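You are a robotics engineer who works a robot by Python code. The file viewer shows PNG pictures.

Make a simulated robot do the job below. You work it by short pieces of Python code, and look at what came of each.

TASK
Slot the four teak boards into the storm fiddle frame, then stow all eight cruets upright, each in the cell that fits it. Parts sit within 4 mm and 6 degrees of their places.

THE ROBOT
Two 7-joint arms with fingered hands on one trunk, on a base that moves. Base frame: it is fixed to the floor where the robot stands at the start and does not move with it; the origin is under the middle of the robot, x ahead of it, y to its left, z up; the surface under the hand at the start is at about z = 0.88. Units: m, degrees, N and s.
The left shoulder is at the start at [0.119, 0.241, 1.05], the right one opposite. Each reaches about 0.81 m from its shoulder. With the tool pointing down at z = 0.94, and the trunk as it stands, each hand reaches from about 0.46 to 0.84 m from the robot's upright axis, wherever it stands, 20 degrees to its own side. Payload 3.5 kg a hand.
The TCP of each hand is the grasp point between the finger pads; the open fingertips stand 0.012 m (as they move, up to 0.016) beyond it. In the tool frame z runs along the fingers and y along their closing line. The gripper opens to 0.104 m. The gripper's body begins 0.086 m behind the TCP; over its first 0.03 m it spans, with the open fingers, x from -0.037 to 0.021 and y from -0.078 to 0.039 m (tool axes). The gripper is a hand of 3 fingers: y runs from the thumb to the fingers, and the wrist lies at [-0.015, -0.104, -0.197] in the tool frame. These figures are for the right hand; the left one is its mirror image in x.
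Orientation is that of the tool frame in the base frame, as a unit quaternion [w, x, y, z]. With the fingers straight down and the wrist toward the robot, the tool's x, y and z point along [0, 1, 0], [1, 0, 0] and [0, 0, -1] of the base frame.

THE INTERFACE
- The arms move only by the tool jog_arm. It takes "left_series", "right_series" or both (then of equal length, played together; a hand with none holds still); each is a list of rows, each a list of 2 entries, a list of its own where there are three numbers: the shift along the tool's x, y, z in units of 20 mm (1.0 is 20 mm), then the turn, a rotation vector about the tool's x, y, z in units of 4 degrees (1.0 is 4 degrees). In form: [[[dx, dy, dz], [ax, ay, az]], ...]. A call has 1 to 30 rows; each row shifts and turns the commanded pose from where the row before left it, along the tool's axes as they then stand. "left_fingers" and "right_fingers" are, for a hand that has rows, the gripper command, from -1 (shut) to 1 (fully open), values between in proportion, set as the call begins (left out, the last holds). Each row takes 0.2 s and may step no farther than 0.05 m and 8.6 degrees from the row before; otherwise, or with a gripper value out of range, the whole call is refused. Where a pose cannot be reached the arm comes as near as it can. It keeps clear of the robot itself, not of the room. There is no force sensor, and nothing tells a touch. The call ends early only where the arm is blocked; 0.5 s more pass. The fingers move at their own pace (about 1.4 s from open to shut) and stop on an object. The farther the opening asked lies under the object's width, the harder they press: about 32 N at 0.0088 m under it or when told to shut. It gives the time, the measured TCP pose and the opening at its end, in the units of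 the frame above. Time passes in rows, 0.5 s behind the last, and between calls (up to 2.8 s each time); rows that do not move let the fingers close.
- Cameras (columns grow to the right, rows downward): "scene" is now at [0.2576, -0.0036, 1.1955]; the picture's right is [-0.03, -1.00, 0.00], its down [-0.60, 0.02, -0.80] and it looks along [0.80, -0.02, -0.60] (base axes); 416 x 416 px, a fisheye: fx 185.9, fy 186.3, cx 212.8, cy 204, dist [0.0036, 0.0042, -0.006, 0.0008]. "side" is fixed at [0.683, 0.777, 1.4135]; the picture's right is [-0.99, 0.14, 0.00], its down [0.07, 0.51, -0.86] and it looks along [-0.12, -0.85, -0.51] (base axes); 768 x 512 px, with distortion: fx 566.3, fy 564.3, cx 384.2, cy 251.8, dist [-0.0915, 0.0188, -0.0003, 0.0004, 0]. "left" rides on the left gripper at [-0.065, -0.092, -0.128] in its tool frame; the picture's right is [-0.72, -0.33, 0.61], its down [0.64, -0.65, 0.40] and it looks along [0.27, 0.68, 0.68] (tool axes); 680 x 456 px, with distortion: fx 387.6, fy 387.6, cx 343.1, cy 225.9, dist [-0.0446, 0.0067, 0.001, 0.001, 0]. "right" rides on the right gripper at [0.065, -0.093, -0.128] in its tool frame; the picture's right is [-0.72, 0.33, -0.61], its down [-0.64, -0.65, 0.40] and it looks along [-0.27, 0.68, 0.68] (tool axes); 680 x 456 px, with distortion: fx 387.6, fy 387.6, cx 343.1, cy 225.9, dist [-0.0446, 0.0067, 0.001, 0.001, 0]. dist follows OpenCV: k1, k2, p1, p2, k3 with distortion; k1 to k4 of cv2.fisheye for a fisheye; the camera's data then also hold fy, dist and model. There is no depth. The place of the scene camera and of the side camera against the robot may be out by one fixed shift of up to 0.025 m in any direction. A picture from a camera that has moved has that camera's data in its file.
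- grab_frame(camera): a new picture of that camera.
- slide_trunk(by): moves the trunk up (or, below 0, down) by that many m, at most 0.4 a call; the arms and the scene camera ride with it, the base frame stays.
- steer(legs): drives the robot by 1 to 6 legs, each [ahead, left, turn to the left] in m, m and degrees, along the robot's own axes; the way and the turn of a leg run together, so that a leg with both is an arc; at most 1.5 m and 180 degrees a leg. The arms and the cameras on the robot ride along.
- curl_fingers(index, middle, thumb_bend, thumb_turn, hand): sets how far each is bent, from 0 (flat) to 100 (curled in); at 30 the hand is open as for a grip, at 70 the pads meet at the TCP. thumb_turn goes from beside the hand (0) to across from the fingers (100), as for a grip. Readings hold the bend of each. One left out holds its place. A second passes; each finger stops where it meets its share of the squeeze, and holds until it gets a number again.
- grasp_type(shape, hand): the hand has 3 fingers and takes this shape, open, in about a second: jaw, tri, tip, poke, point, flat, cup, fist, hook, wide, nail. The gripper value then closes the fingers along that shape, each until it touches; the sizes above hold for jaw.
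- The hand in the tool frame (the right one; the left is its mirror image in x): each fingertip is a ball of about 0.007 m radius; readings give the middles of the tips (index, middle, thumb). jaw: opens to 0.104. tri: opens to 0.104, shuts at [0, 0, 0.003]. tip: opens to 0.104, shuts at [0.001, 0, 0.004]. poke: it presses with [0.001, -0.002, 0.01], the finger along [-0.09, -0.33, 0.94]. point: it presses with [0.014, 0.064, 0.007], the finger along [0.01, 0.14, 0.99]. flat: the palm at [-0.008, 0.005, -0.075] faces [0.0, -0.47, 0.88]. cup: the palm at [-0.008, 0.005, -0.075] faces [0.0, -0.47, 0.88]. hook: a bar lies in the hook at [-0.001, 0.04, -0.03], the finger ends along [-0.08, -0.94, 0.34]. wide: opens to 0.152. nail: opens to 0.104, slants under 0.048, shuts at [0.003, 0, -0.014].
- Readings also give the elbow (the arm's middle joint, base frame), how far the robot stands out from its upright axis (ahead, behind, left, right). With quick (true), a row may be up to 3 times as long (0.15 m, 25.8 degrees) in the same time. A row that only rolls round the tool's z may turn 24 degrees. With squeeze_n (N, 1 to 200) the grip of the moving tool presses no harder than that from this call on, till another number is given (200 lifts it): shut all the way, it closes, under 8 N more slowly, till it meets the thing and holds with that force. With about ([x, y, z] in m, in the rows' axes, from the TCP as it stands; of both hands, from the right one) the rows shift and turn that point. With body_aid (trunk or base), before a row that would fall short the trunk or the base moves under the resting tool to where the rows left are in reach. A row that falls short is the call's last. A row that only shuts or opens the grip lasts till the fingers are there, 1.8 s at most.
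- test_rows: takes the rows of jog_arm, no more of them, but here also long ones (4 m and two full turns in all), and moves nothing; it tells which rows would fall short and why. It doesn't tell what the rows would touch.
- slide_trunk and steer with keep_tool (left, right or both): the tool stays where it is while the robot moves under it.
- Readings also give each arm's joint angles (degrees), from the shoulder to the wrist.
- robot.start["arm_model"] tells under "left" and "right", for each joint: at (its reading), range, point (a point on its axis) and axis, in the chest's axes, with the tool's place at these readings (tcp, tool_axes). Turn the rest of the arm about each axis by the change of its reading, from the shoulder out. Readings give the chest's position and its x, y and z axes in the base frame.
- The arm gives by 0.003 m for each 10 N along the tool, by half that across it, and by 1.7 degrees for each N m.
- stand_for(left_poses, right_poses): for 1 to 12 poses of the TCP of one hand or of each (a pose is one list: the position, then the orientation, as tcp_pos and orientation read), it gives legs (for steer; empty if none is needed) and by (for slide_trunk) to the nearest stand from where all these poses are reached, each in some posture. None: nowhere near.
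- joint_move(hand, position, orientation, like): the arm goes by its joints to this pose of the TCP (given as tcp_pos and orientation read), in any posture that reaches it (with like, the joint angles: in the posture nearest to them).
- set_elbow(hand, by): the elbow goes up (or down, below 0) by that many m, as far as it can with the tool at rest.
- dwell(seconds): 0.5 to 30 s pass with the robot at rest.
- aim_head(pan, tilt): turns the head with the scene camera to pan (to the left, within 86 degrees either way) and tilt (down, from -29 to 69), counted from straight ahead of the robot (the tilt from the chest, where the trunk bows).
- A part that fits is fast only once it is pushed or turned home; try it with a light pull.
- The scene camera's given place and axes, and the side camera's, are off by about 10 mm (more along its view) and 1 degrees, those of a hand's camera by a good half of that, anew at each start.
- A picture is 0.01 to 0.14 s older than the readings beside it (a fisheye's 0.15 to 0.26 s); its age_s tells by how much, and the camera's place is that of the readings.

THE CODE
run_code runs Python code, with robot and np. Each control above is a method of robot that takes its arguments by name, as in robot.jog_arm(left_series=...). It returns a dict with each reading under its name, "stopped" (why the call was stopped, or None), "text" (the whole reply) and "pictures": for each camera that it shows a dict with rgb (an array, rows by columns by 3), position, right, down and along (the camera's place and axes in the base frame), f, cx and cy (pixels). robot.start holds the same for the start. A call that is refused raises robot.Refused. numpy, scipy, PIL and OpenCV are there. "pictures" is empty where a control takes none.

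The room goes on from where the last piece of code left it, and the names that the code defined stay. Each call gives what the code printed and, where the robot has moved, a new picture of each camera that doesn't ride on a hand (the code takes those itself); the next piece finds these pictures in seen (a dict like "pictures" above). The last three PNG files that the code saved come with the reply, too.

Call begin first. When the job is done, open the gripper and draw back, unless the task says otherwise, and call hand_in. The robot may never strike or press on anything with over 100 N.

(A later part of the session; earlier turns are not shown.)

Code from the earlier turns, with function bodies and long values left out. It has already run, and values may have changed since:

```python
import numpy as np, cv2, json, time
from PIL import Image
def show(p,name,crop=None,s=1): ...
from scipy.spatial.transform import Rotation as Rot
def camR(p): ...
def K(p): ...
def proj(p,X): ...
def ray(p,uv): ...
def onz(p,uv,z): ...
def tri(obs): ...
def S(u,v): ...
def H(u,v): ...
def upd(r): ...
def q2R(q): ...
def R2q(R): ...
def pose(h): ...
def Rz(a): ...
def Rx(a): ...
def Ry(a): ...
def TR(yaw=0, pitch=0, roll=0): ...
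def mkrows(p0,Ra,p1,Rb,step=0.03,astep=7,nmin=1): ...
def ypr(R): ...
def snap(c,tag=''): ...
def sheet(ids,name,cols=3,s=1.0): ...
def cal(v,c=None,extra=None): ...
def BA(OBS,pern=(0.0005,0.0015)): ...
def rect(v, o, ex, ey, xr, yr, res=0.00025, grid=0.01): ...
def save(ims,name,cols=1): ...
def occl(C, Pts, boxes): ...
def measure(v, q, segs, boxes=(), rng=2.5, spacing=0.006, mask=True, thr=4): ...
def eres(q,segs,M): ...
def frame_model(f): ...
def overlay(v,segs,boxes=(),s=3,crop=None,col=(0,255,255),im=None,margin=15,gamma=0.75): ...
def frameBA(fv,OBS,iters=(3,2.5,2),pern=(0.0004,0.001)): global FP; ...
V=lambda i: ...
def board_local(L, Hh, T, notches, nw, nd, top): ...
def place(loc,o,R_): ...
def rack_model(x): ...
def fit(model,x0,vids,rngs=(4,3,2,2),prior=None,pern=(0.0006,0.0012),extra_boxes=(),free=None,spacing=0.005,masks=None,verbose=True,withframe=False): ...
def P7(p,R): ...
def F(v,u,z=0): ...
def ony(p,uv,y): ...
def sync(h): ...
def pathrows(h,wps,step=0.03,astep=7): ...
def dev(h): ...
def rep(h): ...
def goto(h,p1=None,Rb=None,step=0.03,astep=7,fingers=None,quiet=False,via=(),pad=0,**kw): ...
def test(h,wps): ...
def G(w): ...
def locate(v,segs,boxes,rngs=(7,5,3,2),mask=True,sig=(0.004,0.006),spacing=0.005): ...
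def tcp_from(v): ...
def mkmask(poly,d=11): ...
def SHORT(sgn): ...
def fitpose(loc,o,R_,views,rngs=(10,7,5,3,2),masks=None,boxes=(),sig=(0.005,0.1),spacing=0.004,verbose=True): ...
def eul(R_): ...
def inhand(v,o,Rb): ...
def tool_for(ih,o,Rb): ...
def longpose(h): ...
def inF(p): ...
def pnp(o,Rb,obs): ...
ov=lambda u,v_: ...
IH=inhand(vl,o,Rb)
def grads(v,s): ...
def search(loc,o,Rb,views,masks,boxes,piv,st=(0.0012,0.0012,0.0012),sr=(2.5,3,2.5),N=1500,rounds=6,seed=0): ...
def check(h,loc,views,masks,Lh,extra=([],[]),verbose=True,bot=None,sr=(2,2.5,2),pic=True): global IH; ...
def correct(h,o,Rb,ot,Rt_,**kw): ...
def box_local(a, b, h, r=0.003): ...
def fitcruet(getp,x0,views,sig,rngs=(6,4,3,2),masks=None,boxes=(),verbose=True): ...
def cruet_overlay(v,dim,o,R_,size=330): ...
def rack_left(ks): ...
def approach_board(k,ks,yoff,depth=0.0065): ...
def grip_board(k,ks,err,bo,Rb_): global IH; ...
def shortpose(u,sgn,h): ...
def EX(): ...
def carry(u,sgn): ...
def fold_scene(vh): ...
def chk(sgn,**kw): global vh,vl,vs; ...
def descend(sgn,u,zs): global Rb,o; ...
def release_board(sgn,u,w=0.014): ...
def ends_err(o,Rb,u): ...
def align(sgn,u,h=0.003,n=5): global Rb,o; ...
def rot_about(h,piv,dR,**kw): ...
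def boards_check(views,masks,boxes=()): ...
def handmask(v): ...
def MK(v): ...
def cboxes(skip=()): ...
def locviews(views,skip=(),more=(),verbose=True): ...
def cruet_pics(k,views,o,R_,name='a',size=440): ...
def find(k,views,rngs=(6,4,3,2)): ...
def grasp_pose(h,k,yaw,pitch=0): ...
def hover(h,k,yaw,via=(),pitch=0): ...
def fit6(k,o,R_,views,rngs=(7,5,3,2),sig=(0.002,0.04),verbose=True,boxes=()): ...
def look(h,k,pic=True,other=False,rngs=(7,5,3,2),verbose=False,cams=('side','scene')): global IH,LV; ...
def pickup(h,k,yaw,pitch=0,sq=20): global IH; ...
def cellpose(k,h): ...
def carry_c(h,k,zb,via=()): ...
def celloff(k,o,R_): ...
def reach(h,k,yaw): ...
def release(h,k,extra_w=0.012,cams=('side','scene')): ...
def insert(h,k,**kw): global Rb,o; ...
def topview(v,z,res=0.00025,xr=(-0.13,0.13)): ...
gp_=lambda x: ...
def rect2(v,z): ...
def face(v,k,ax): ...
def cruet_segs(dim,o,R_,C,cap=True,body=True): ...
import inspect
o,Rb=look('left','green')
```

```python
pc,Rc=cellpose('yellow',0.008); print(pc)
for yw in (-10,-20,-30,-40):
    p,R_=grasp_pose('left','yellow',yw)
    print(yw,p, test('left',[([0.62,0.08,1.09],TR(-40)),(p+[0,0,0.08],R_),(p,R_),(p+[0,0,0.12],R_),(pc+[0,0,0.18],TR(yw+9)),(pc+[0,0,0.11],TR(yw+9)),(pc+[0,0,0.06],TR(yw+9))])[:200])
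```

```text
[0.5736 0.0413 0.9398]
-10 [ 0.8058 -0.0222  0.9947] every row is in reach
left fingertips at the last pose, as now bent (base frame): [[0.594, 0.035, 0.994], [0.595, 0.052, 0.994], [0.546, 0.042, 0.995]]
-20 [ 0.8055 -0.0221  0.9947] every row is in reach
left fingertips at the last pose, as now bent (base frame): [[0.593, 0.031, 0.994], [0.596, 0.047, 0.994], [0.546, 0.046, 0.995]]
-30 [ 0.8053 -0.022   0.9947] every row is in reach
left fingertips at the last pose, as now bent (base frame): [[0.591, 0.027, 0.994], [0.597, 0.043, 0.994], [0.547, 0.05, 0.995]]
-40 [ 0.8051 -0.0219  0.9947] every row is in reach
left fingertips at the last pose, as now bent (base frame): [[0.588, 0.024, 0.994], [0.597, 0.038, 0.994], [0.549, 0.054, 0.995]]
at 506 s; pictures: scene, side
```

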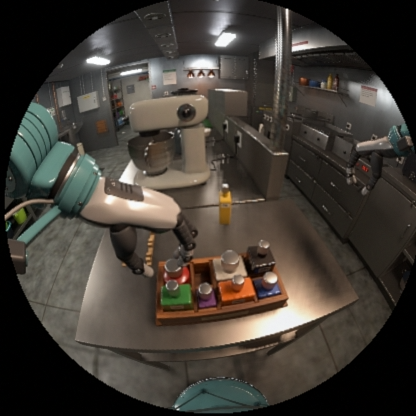

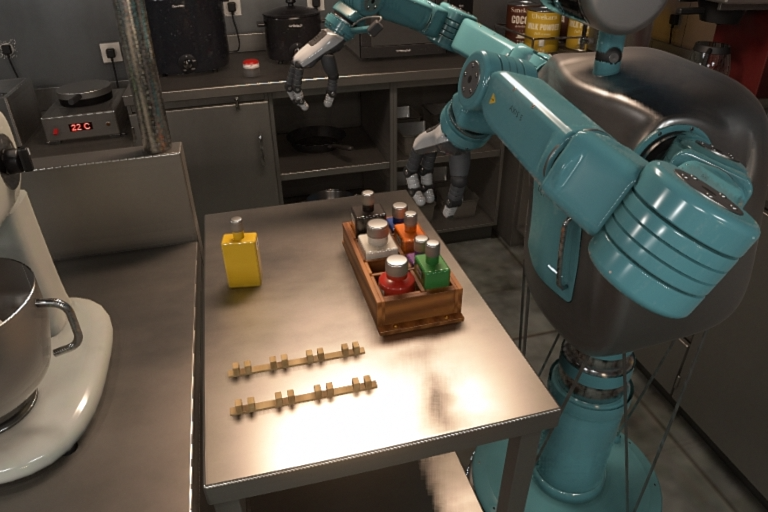

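```python
hover('left','yellow',-12,via=[([0.52,0.086,1.09],TR(-60)),([0.64,0.06,1.09],TR(-35))])
```

```text
left [ 0.8009 -0.0235  1.0302] ypr [-11.9   0.6   0.1] dev [-4.8 -1.3  0.5] [ 0.  -0.6  0.1] w 0.038 J [118, 3, -100, 59, 81, -64, 50]
[0.5156, 0.2286, 1.213]
left [0. 0. 0. 0. 0. 0.] 0 nan
scene [ 1.3  0.1 -0.8 -0.5  1.1 -0.9] 349 0.3
[(90, 0.15), (61, 0.37), (37, 0.61)]
yellow moved [0. 1.] -0.9
at 510 s; pictures: scene, side, a.png, b.png
```

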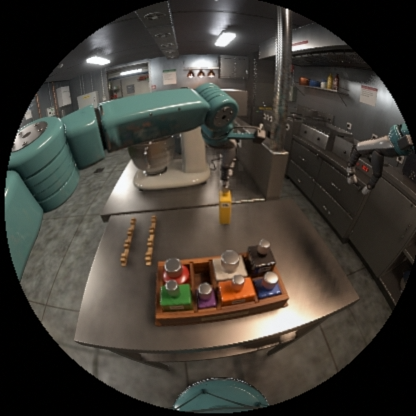

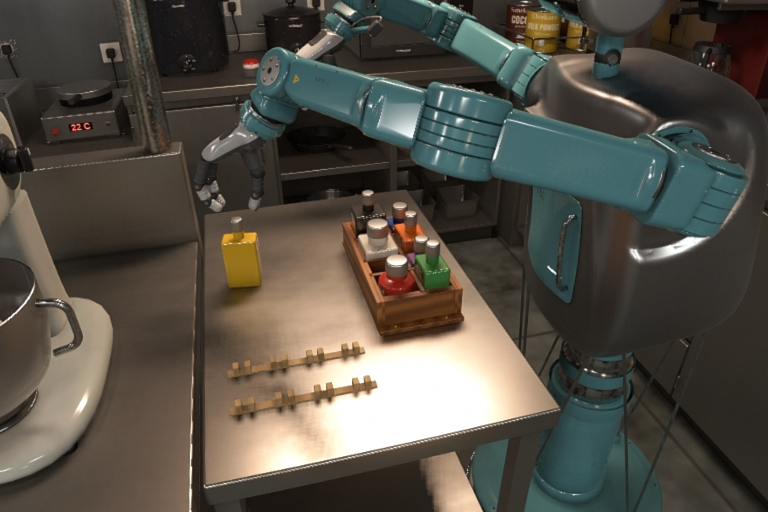

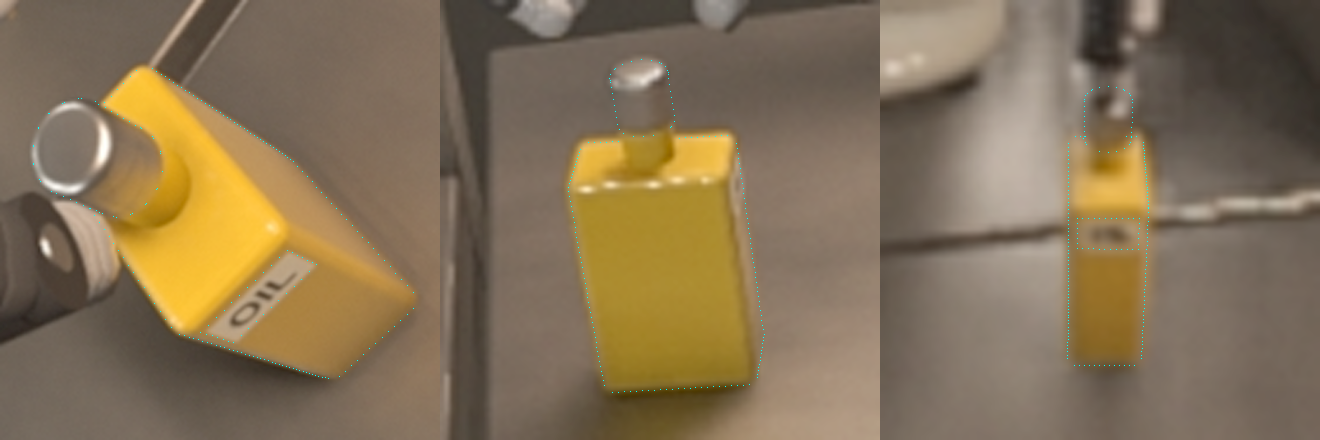

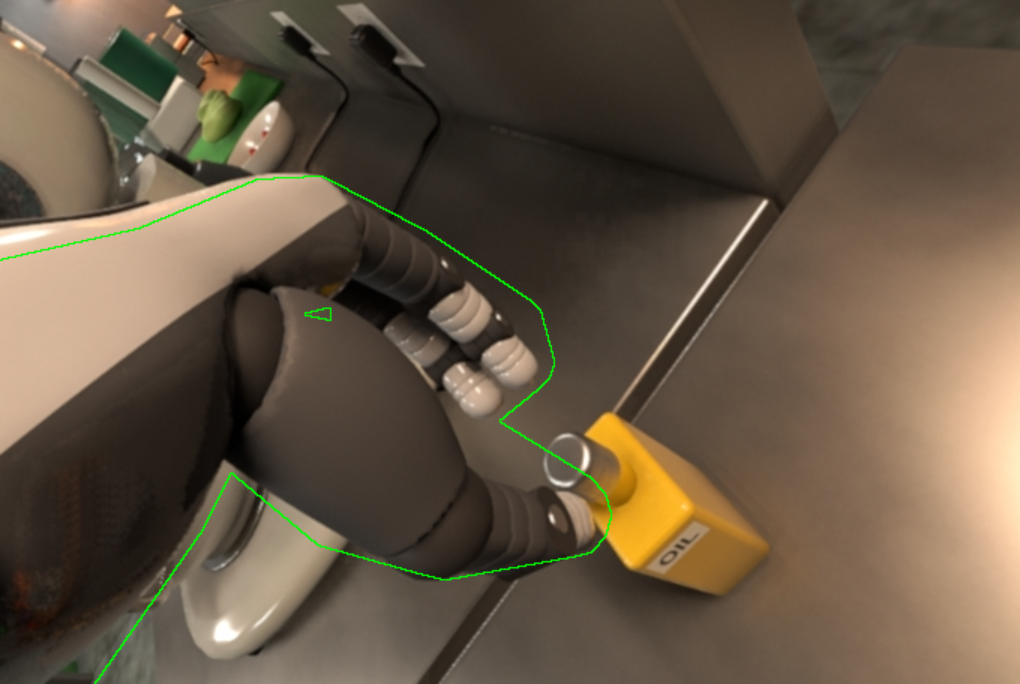

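```python
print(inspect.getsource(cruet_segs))
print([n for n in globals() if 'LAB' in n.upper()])
im=Image.open('a.png'); print(im.size); im.crop((100,180,440,420)).resize((1360,960),Image.BICUBIC).save('b.png')
```

```text
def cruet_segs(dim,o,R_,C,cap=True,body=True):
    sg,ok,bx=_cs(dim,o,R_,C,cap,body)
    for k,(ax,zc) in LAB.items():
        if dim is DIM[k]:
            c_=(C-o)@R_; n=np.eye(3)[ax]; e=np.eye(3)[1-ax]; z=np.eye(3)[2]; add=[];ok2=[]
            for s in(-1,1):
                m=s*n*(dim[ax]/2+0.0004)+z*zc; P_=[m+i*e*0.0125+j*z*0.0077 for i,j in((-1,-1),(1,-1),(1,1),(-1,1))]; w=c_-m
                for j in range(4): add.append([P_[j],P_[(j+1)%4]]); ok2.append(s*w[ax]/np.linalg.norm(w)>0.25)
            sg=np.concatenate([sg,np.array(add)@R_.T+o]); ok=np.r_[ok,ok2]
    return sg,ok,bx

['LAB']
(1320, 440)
at 510 s; pictures: b.png
```

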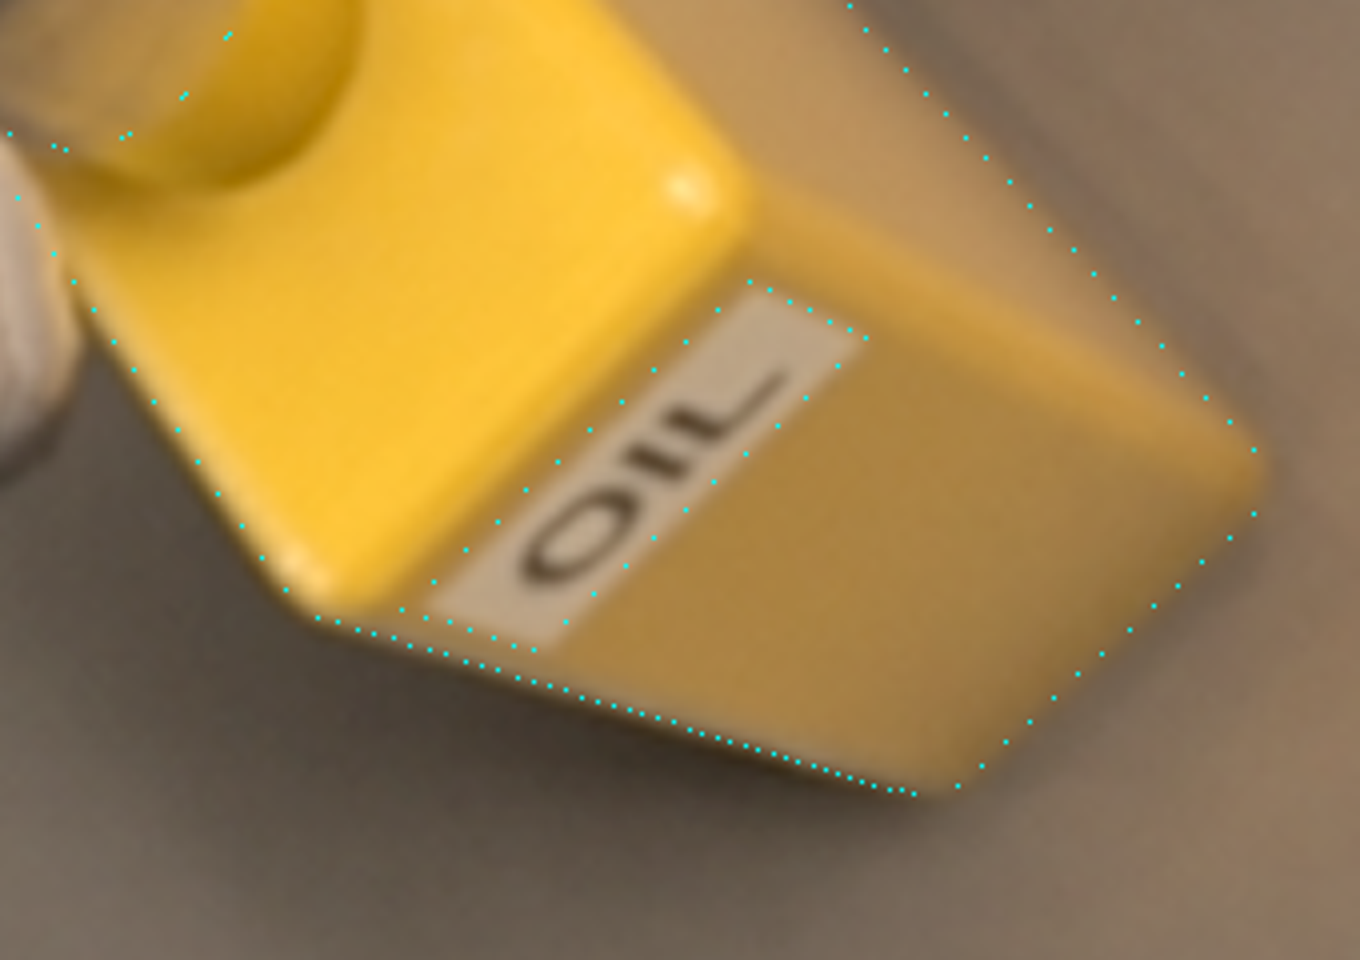

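```python
o,Rb=pickup('left','yellow',-12,sq=14); print(o)
```

```text
left [ 0.8058 -0.0208  0.993 ] ypr [-11.9   0.6   0.1] dev [-3.3 -0.6 -1.4] [ 0.  -0.6  0.1] w 0.038 J [114, 3, -102, 60, 78, -62, 52]
left [ 0.8057 -0.0209  0.9931] ypr [-11.9   0.6   0.1] dev [-3.4 -0.7 -1.3] [ 0.  -0.6  0.1] w 0.0122 J [114, 3, -102, 60, 78, -62, 52]
[[-0.0064, 0.0129, 0.004], [0.0111, 0.0106, 0.0025], [0.0008, -0.0149, 0.0026]]
left [ 0.8058 -0.0228  1.0128] ypr [-11.9   0.6   0.1] dev [-3.3 -2.6 -1.6] [ 0.  -0.6  0.1] w 0.0113 J [116, 3, -100, 59, 79, -63, 50]
[[-0.0068, 0.0124, 0.0038], [0.0111, 0.0106, 0.0025], [0.0011, -0.0137, 0.0025]]
[(79, 0.16), (81, 0.41), (49, 0.48)]
slip [-0.7 -1.8  0.3] [ 1.1 -0.4  4.6] | bottom off cell [221.3 -90.7 -32. ] eul [-14.42   1.18  -0.19]
[ 0.8042 -0.0219  0.8998]
at 516 s; pictures: scene, side, a.png, b.png
```

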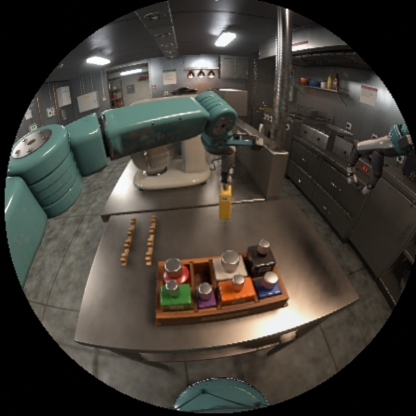

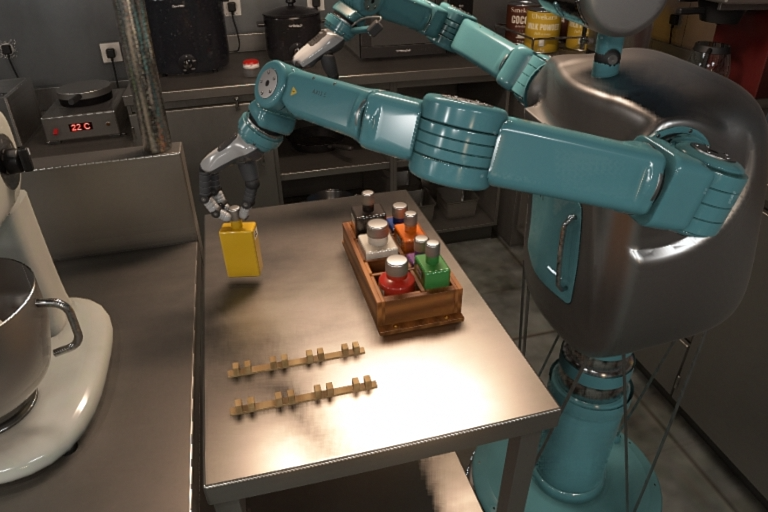

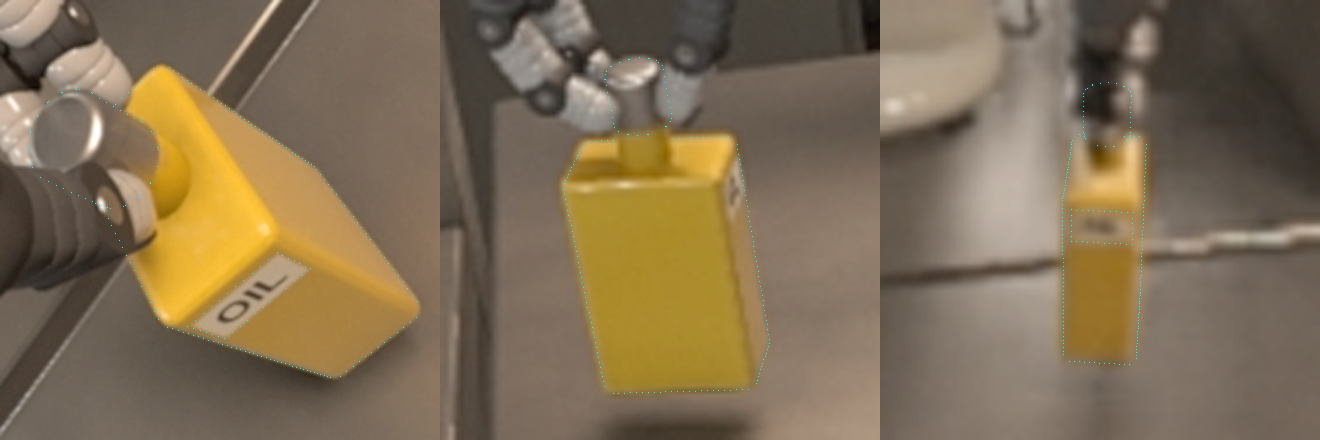

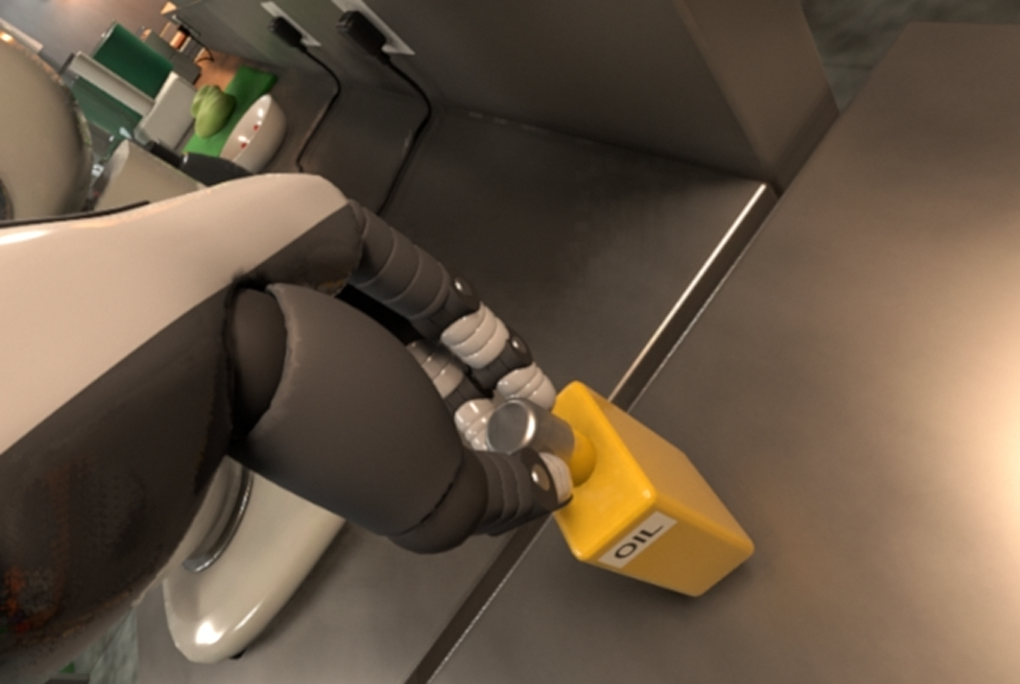

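```python
assert abs(o[2]-0.9005)<0.005
o,Rb=carry_c('left','yellow',1.0,via=[([0.67,0.05],TR(-3))])
goto('left',pad=5,squeeze_n=12); o,Rb=look('left','yellow')
```

```text
[0.5731 0.0402 1.0528] [2.4841 1.7171 0.4188]
left [0.5681 0.0419 1.0508] ypr [2.1 2.1 0.6] dev [-5.   1.7 -2. ] [ 0.2 -0.4 -0.4] w 0.0113 J [136, 22, -97, 125, 82, -87, 106]
[0.4706, 0.326, 1.2915] [[-0.0055, 0.0133, 0.004], [0.0105, 0.0098, 0.0043], [0.0002, -0.0143, 0.0023]]
[(78, 0.31), (65, 0.4), (81, 0.71)]
slip [-4.1 -0.6 -1.3] [ 1.5 -0.7 -2.7] | bottom off cell [-5.4  0.3  6.7] eul [ 2.37  1.14 -0.41]
left [0.5681 0.042  1.0509] ypr [2.1 2.1 0.6] dev [-5.   1.8 -1.9] [ 0.2 -0.4 -0.4] w 0.0106 J [136, 22, -97, 125, 82, -87, 106]
[(75, 0.39), (64, 0.35), (76, 0.8)]
slip [-1.8 -0.   0.1] [-0.  -0.7 -0.2] | bottom off cell [-5.5 -1.3  6.7] eul [ 2.49  1.2  -1.08]
at 524 s; pictures: scene, side, b.png, a.png
```

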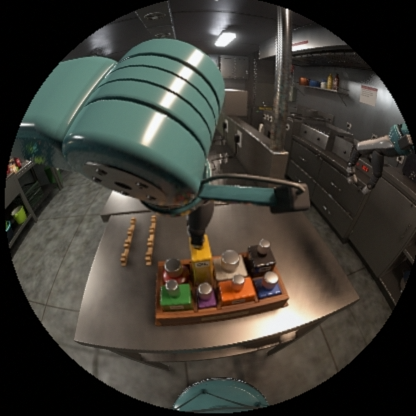

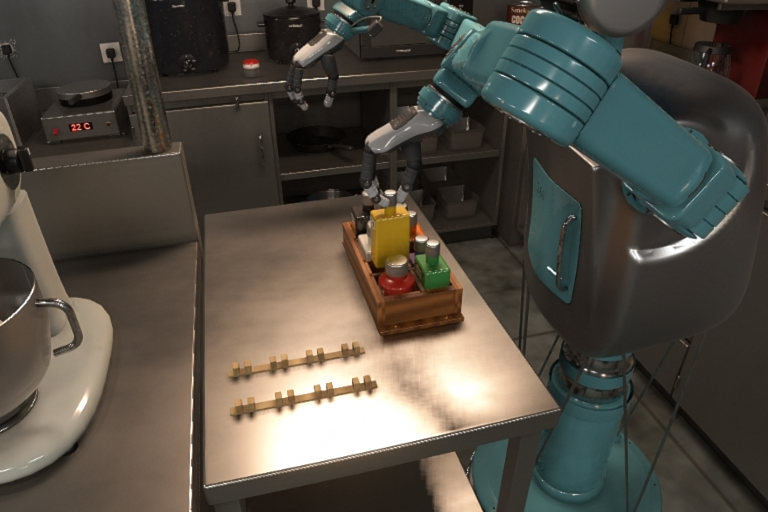

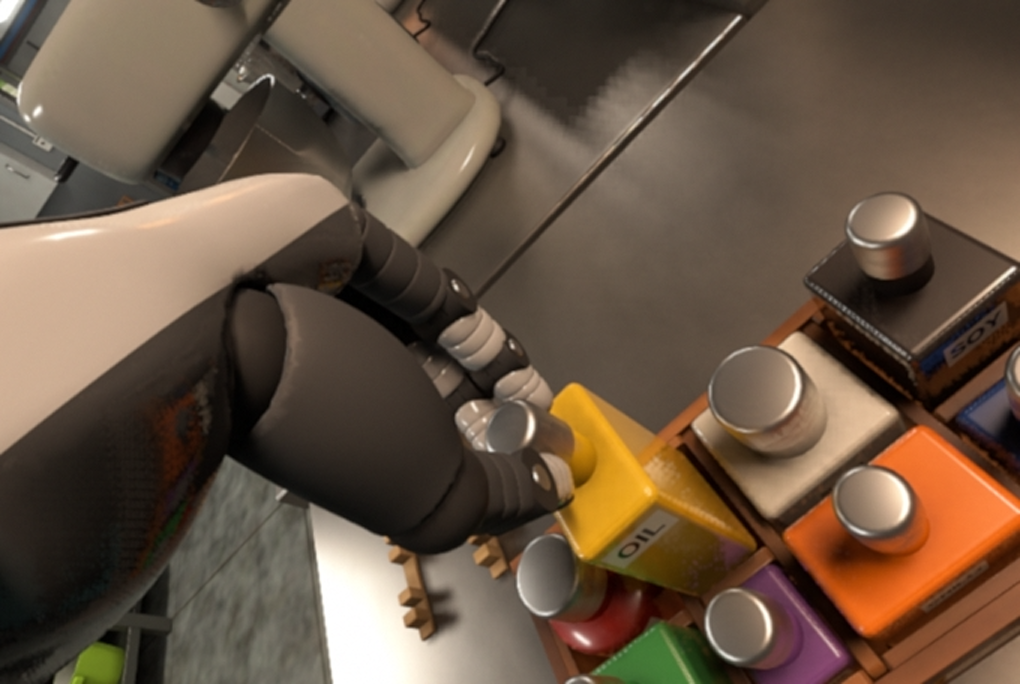

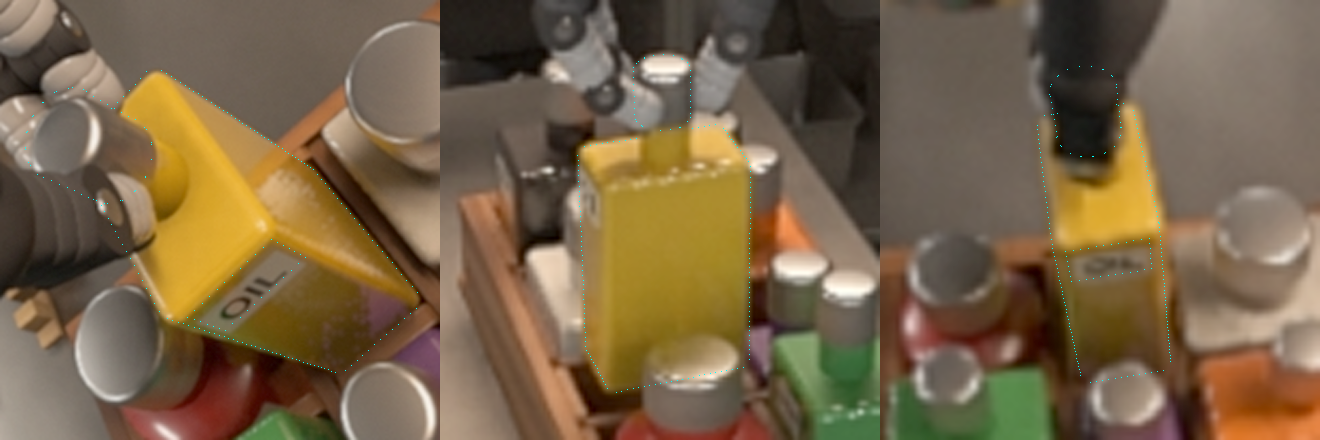

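```python
o,Rb=look('left','yellow',verbose=True); print(IH[0])
im=Image.open('a.png'); im.crop((0,40,440,420)).resize((1320,1140),Image.BICUBIC).save('b.png')
```

```text
left [-0.7  1.3 -0.8  1.4 -0.5  1. ] 175 0.57
scene [ 0.5  0.2 -0.3 -0.1  0.8 -1.2] 289 0.29
[(76, 0.35), (64, 0.37), (75, 0.89)]
slip [-0.1 -0.  -0.1] [-0.  -0.1  0.1] | bottom off cell [-5.6 -1.4  6.7] eul [ 2.42  1.21 -1.23]
[-0.0057 -0.0035  0.1116]
at 524 s; pictures: a.png, b.png
```

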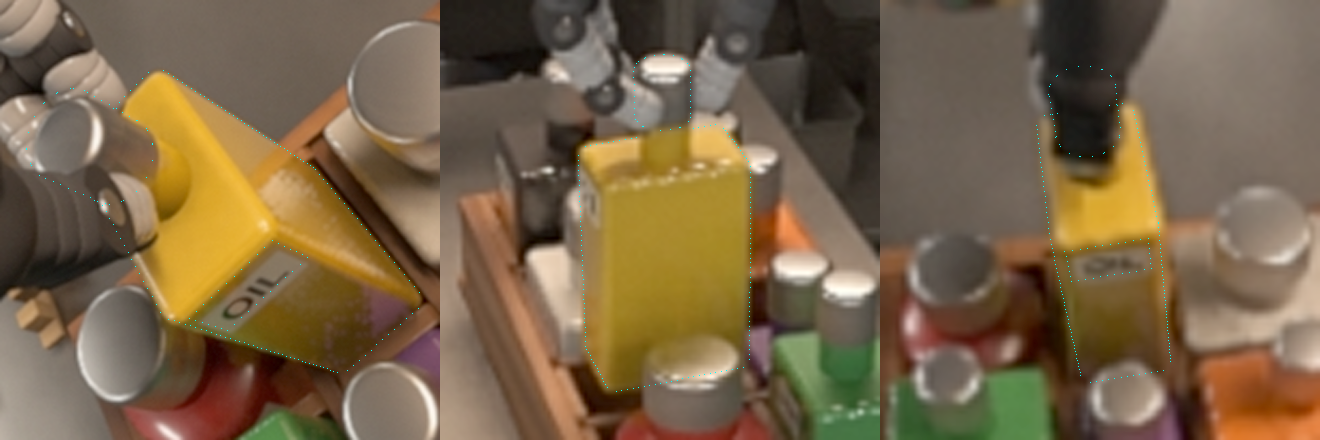

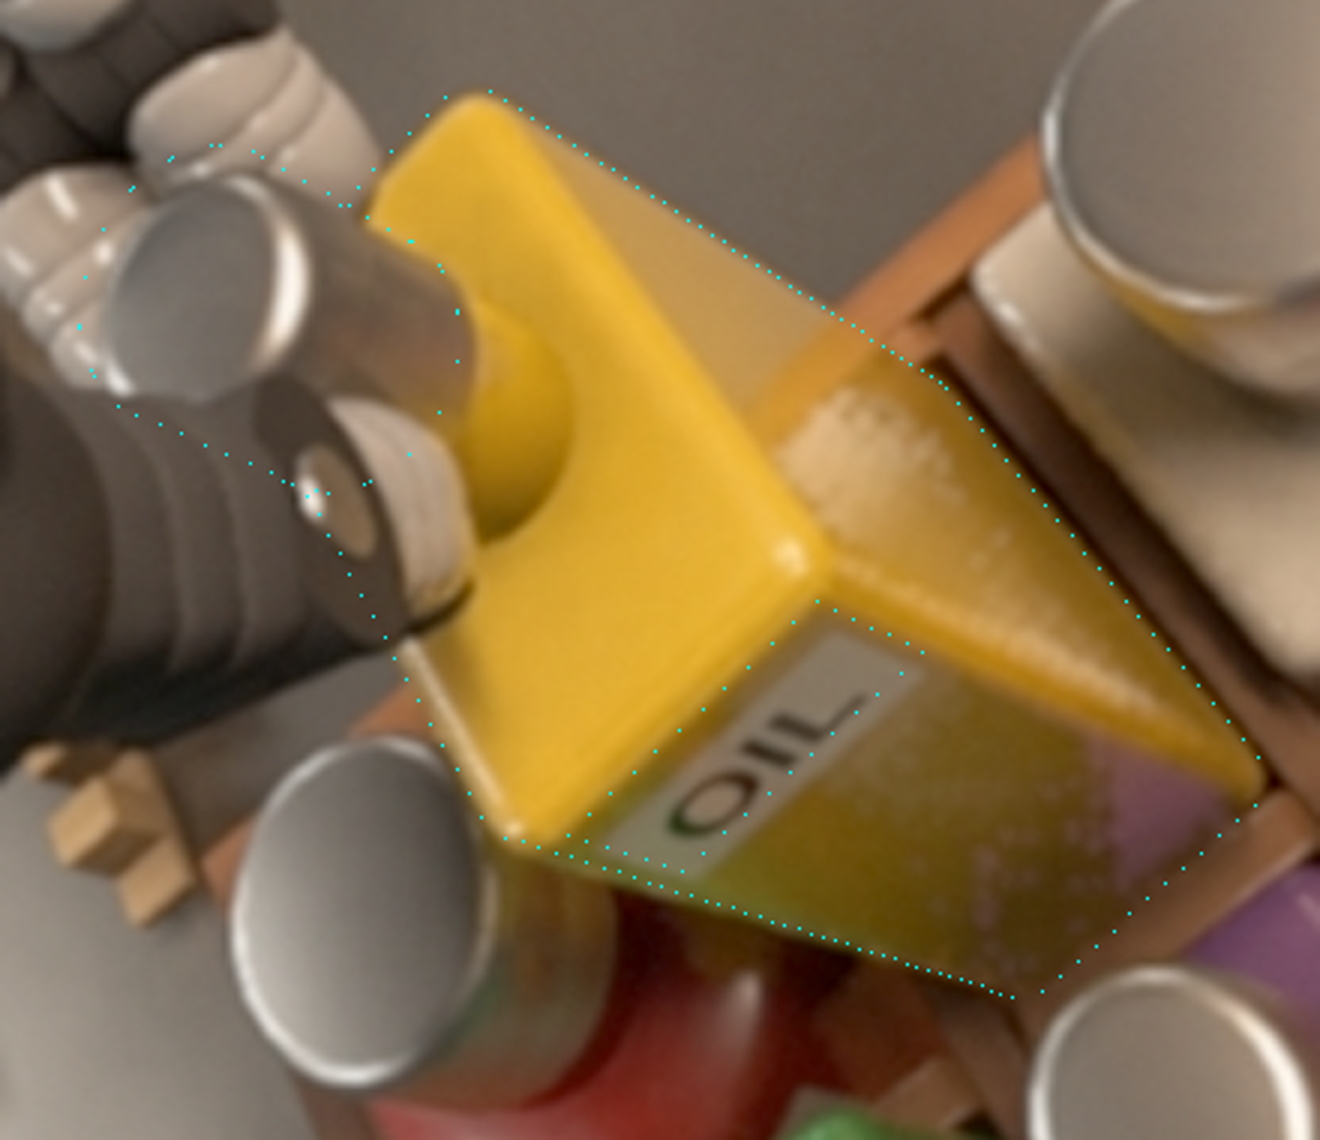

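```python
IHY=(IH[0]+np.array([0.006,0.0006,0.0013]), Rot.from_rotvec(-np.array([1.5,-1.5,-2.8]),degrees=True).as_matrix()@IH[1])
IH=IHY
o,Rb=look('left','yellow',verbose=True,rngs=(3,2,2,1.5)); print(IH[0])
im=Image.open('a.png'); im.crop((0,40,440,420)).resize((1320,1140),Image.BICUBIC).save('b.png')
```

```text
left [-0.7  1.3 -0.8  1.6 -0.5  1. ] 176 0.56
scene [-0.   0.4  0.8  0.5  0.9  0.8] 287 0.3
[(37, 0.43), (61, 0.28), (69, 0.81)]
slip [-0.7  1.3 -1.9] [ 0.   1.7 -2. ] | bottom off cell [-3.3  3.7  7.5] eul [ 1.69 -0.56  1.83]
[-0.0004 -0.0016  0.111 ]
at 524 s; pictures: a.png, b.png
```

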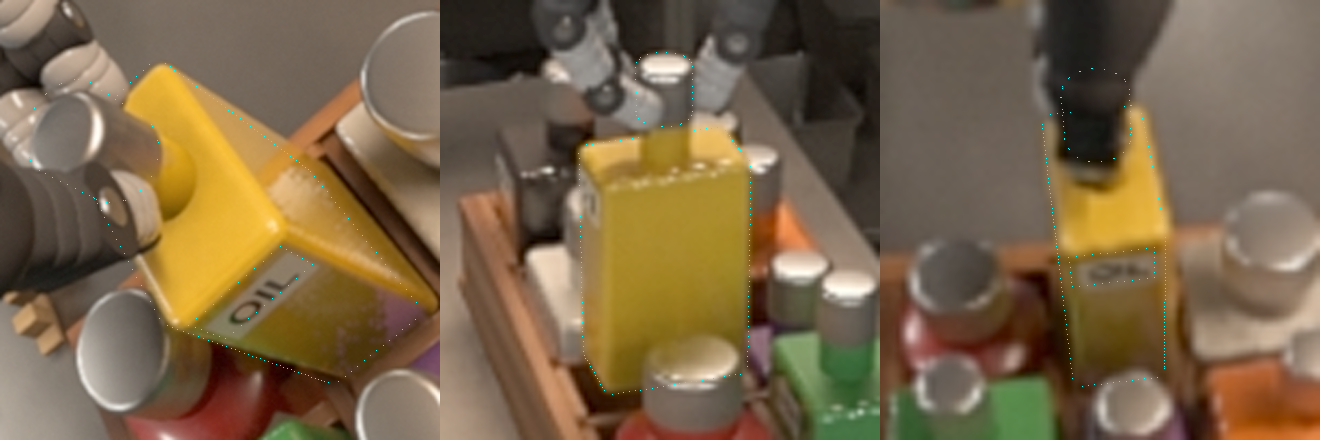

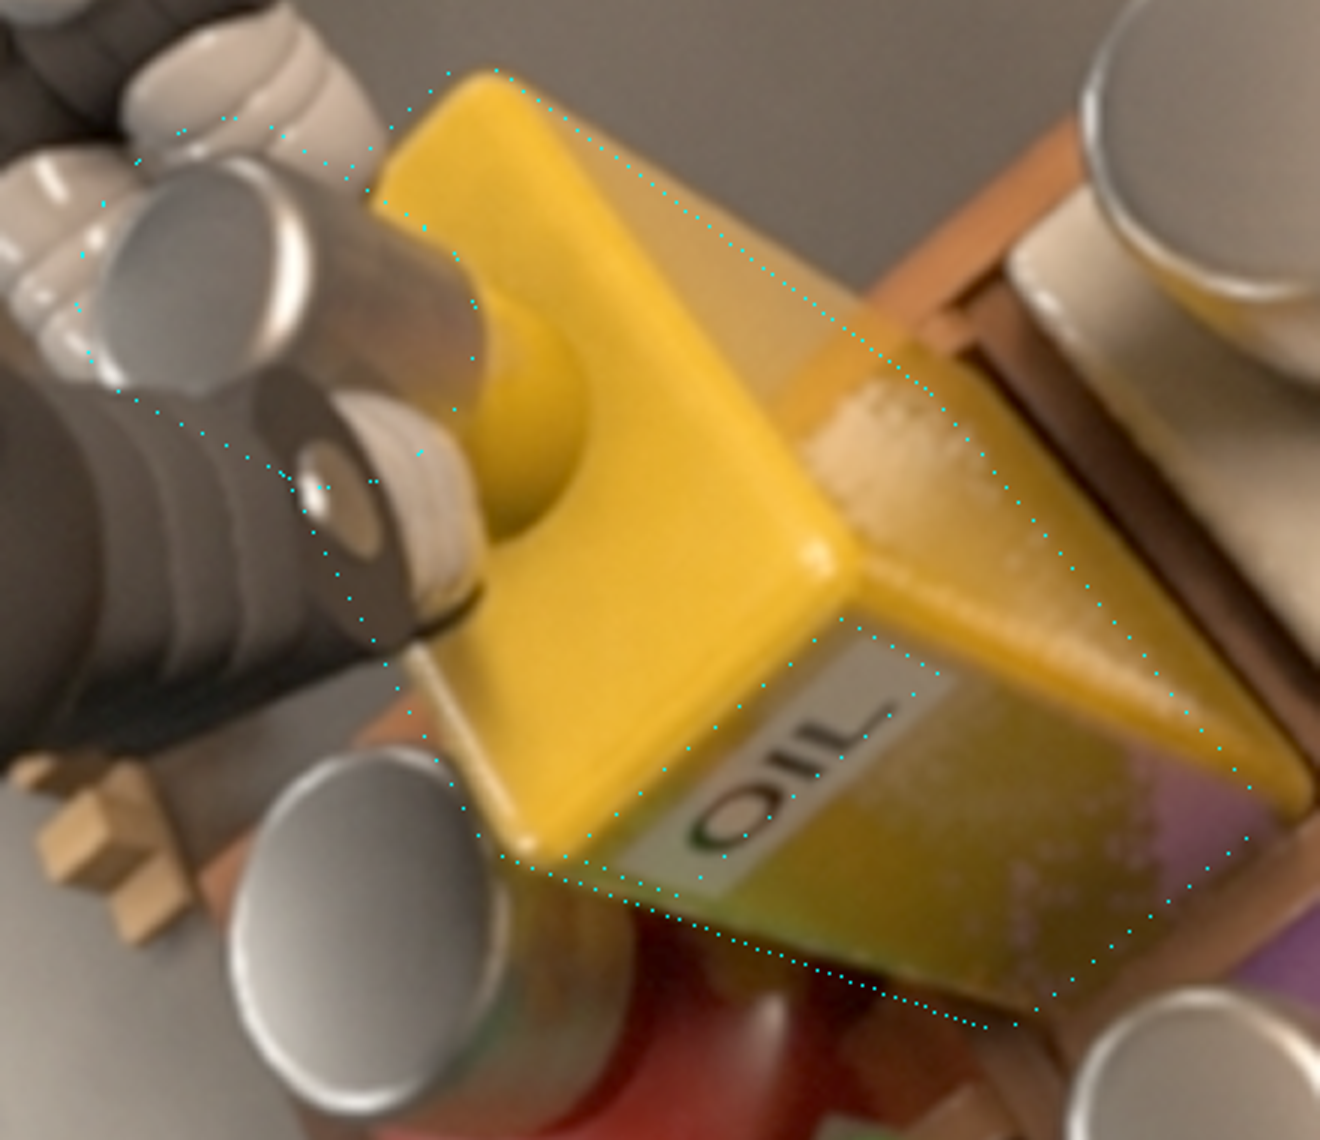

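```python
views=LV; v=views[0]; k='yellow'
p_,Rt_=tcp_from(v)
res=[]
for ih in (IHY,(IHY[0]+[-0.003,0,0.002],IHY[1]),(IHY[0]+[-0.004,-0.001,0.0],IHY[1])):
    o0=p_+Rt_@ih[0]; R0=Rt_@ih[1]
    oh,Rh=fit6(k,o0,R0,[v],rngs=(7,5,3,2,1.5),sig=(0.004,0.05))
    print('hand only',[np.round(x,1) for x in celloff(k,oh,Rh)],np.round(inhand(v,oh,Rh)[0]*1000,1))
os_,Rs=fit6(k,oh,Rh,views[1:],rngs=(3,2,1.5),sig=(0.004,0.05))
print('fixed only',[np.round(x,1) for x in celloff(k,os_,Rs)])
cruet_pics(k,views,oh,Rh,'a'); cruet_pics(k,views,os_,Rs,'c')
im=Image.open('a.png'); im.crop((0,40,440,420)).resize((1320,1140),Image.BICUBIC).save('b.png')
```

```text
[(69, 0.13)]
hand only [array([-5.8, -1.6,  7.5]), array([-1.9,  0.9,  1.9])] [ -6.   -3.7 110.9]
[(69, 0.12)]
hand only [array([-5.8, -1.6,  7.5]), array([-1.9,  0.9,  1.9])] [ -6.   -3.7 110.9]
[(79, 0.2)]
hand only [array([-5.1, -1.3,  6. ]), array([-1.1, -0.3,  2. ])] [ -5.6  -3.1 112.4]
[(64, 0.22), (76, 0.54)]
fixed only [array([-4.1, -1.3,  6.2]), array([-0.8, -0.5,  1.9])]
at 524 s; pictures: a.png, c.png, b.png
```

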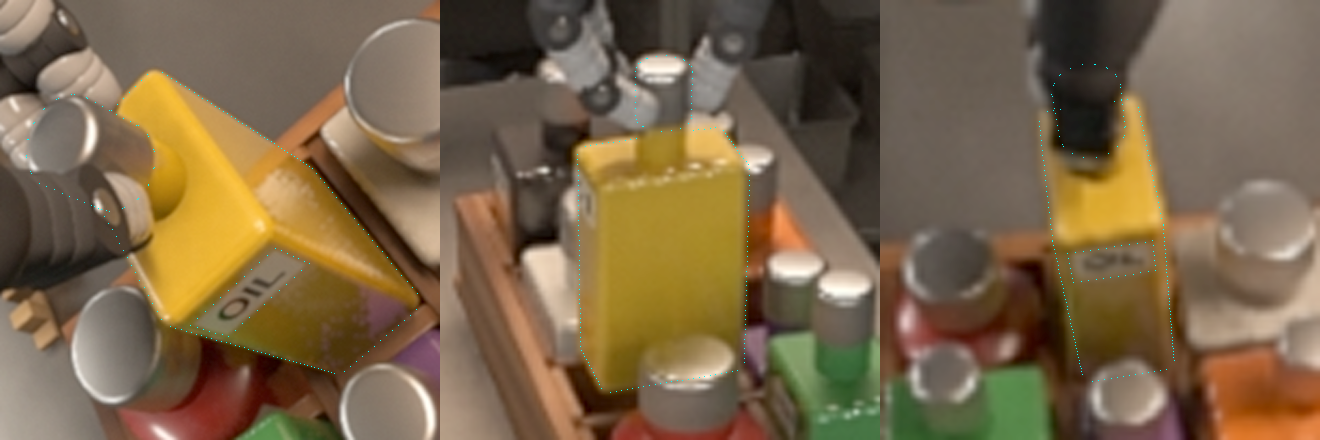

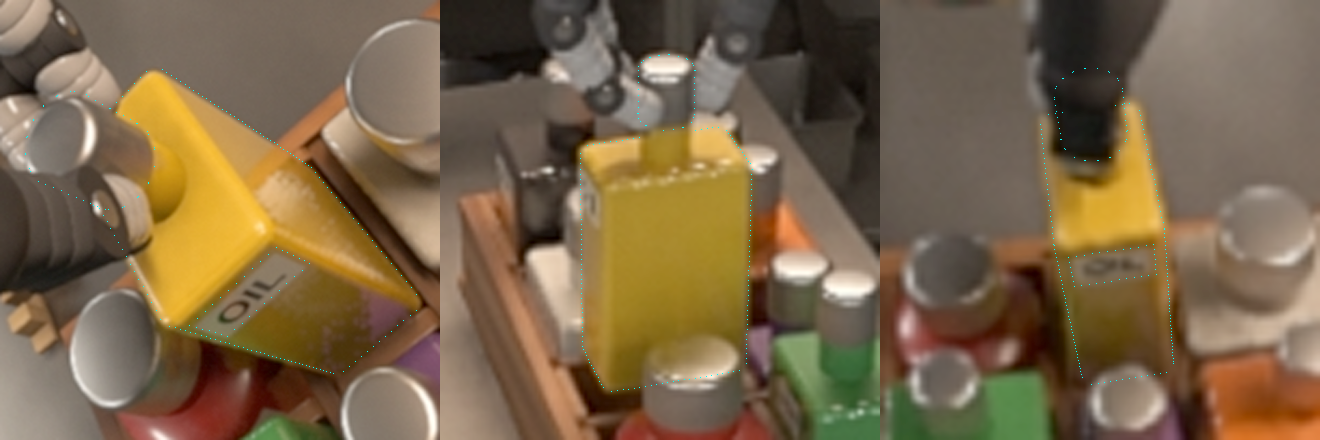

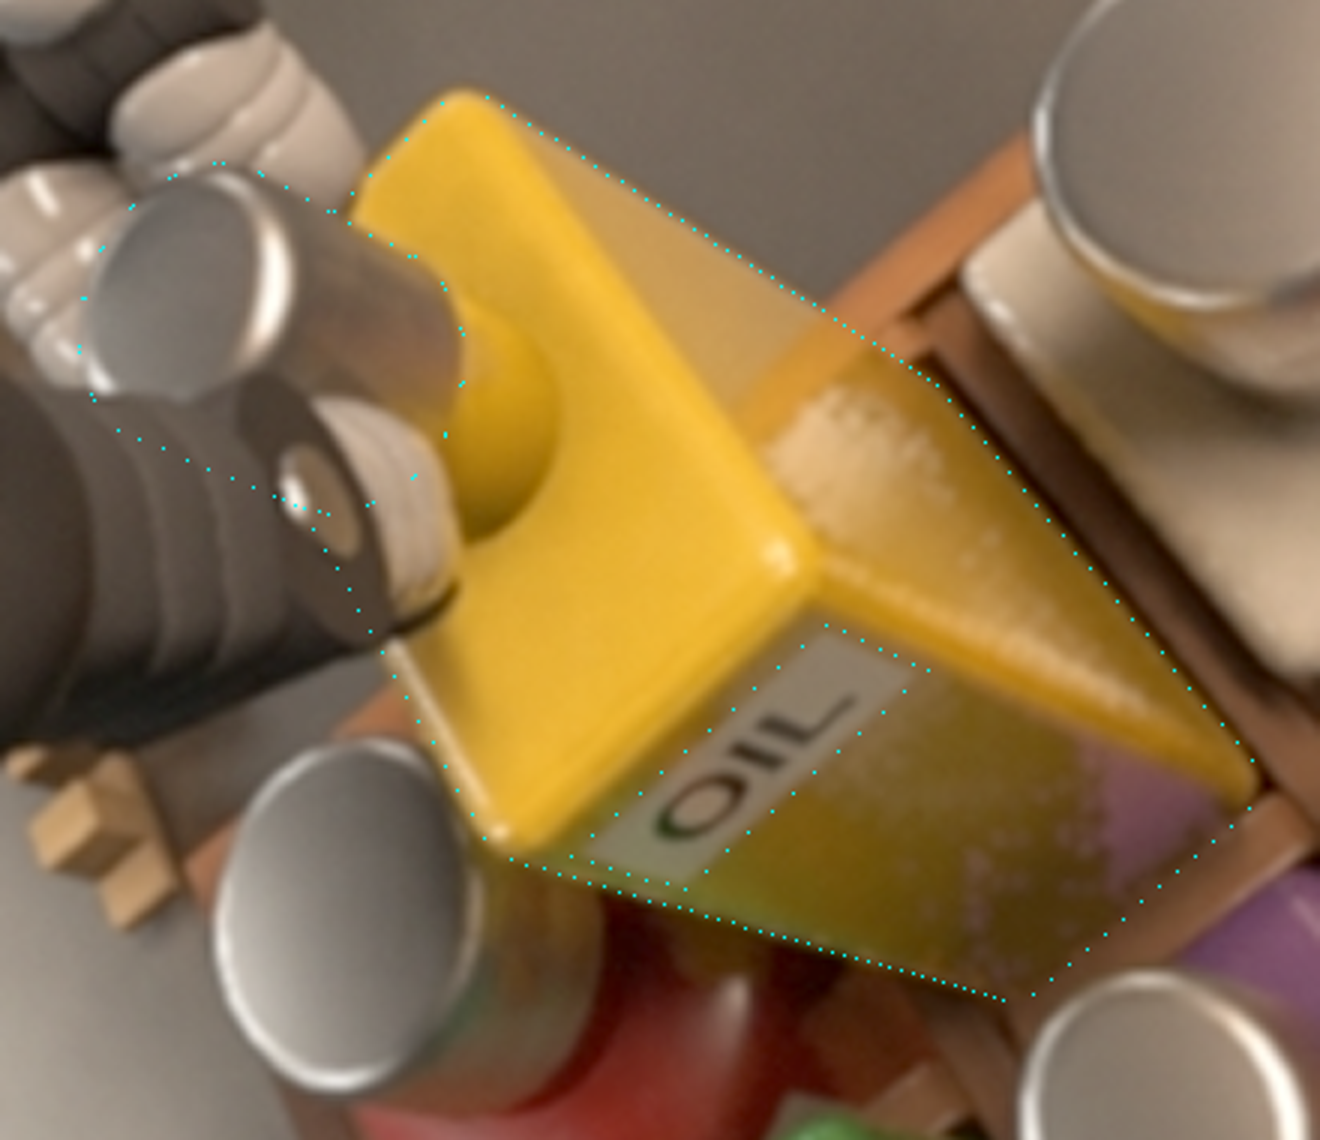

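```python
o,Rb=fit6(k,(oh+os_)/2,Rh,views,rngs=(2,2,1.5)); IH=inhand(v,o,Rb); print([np.round(x,1) for x in celloff(k,o,Rb)])
ot,Rt_=cellpose(k,0.004)
correct('left',o,Rb,ot,Rt_,step=0.003,astep=1.5,pad=3,quiet=True); o,Rb=look('left',k,rngs=(4,3,2,1.5))
print([np.round(x,1) for x in celloff(k,o,Rb)])
im=Image.open('a.png'); im.crop((0,40,440,420)).resize((1320,1140),Image.BICUBIC).save('b.png')
```

```text
[(80, 0.25), (71, 0.43), (75, 0.48)]
[array([-4.9, -1.2,  5.9]), array([-1.1, -0.3,  2. ])]
[(49, 0.23), (72, 0.26), (83, 0.7)]
slip [ 0.2 -0.3  0. ] [ 1.1 -2.   1.2] | bottom off cell [-1.2 -5.5  4.4] eul [-0.86  1.48 -1.92]
[array([-1.2, -5.5,  4.4]), array([-2.1,  1.3, -0.8])]
at 525 s; pictures: scene, side, a.png, b.png
```

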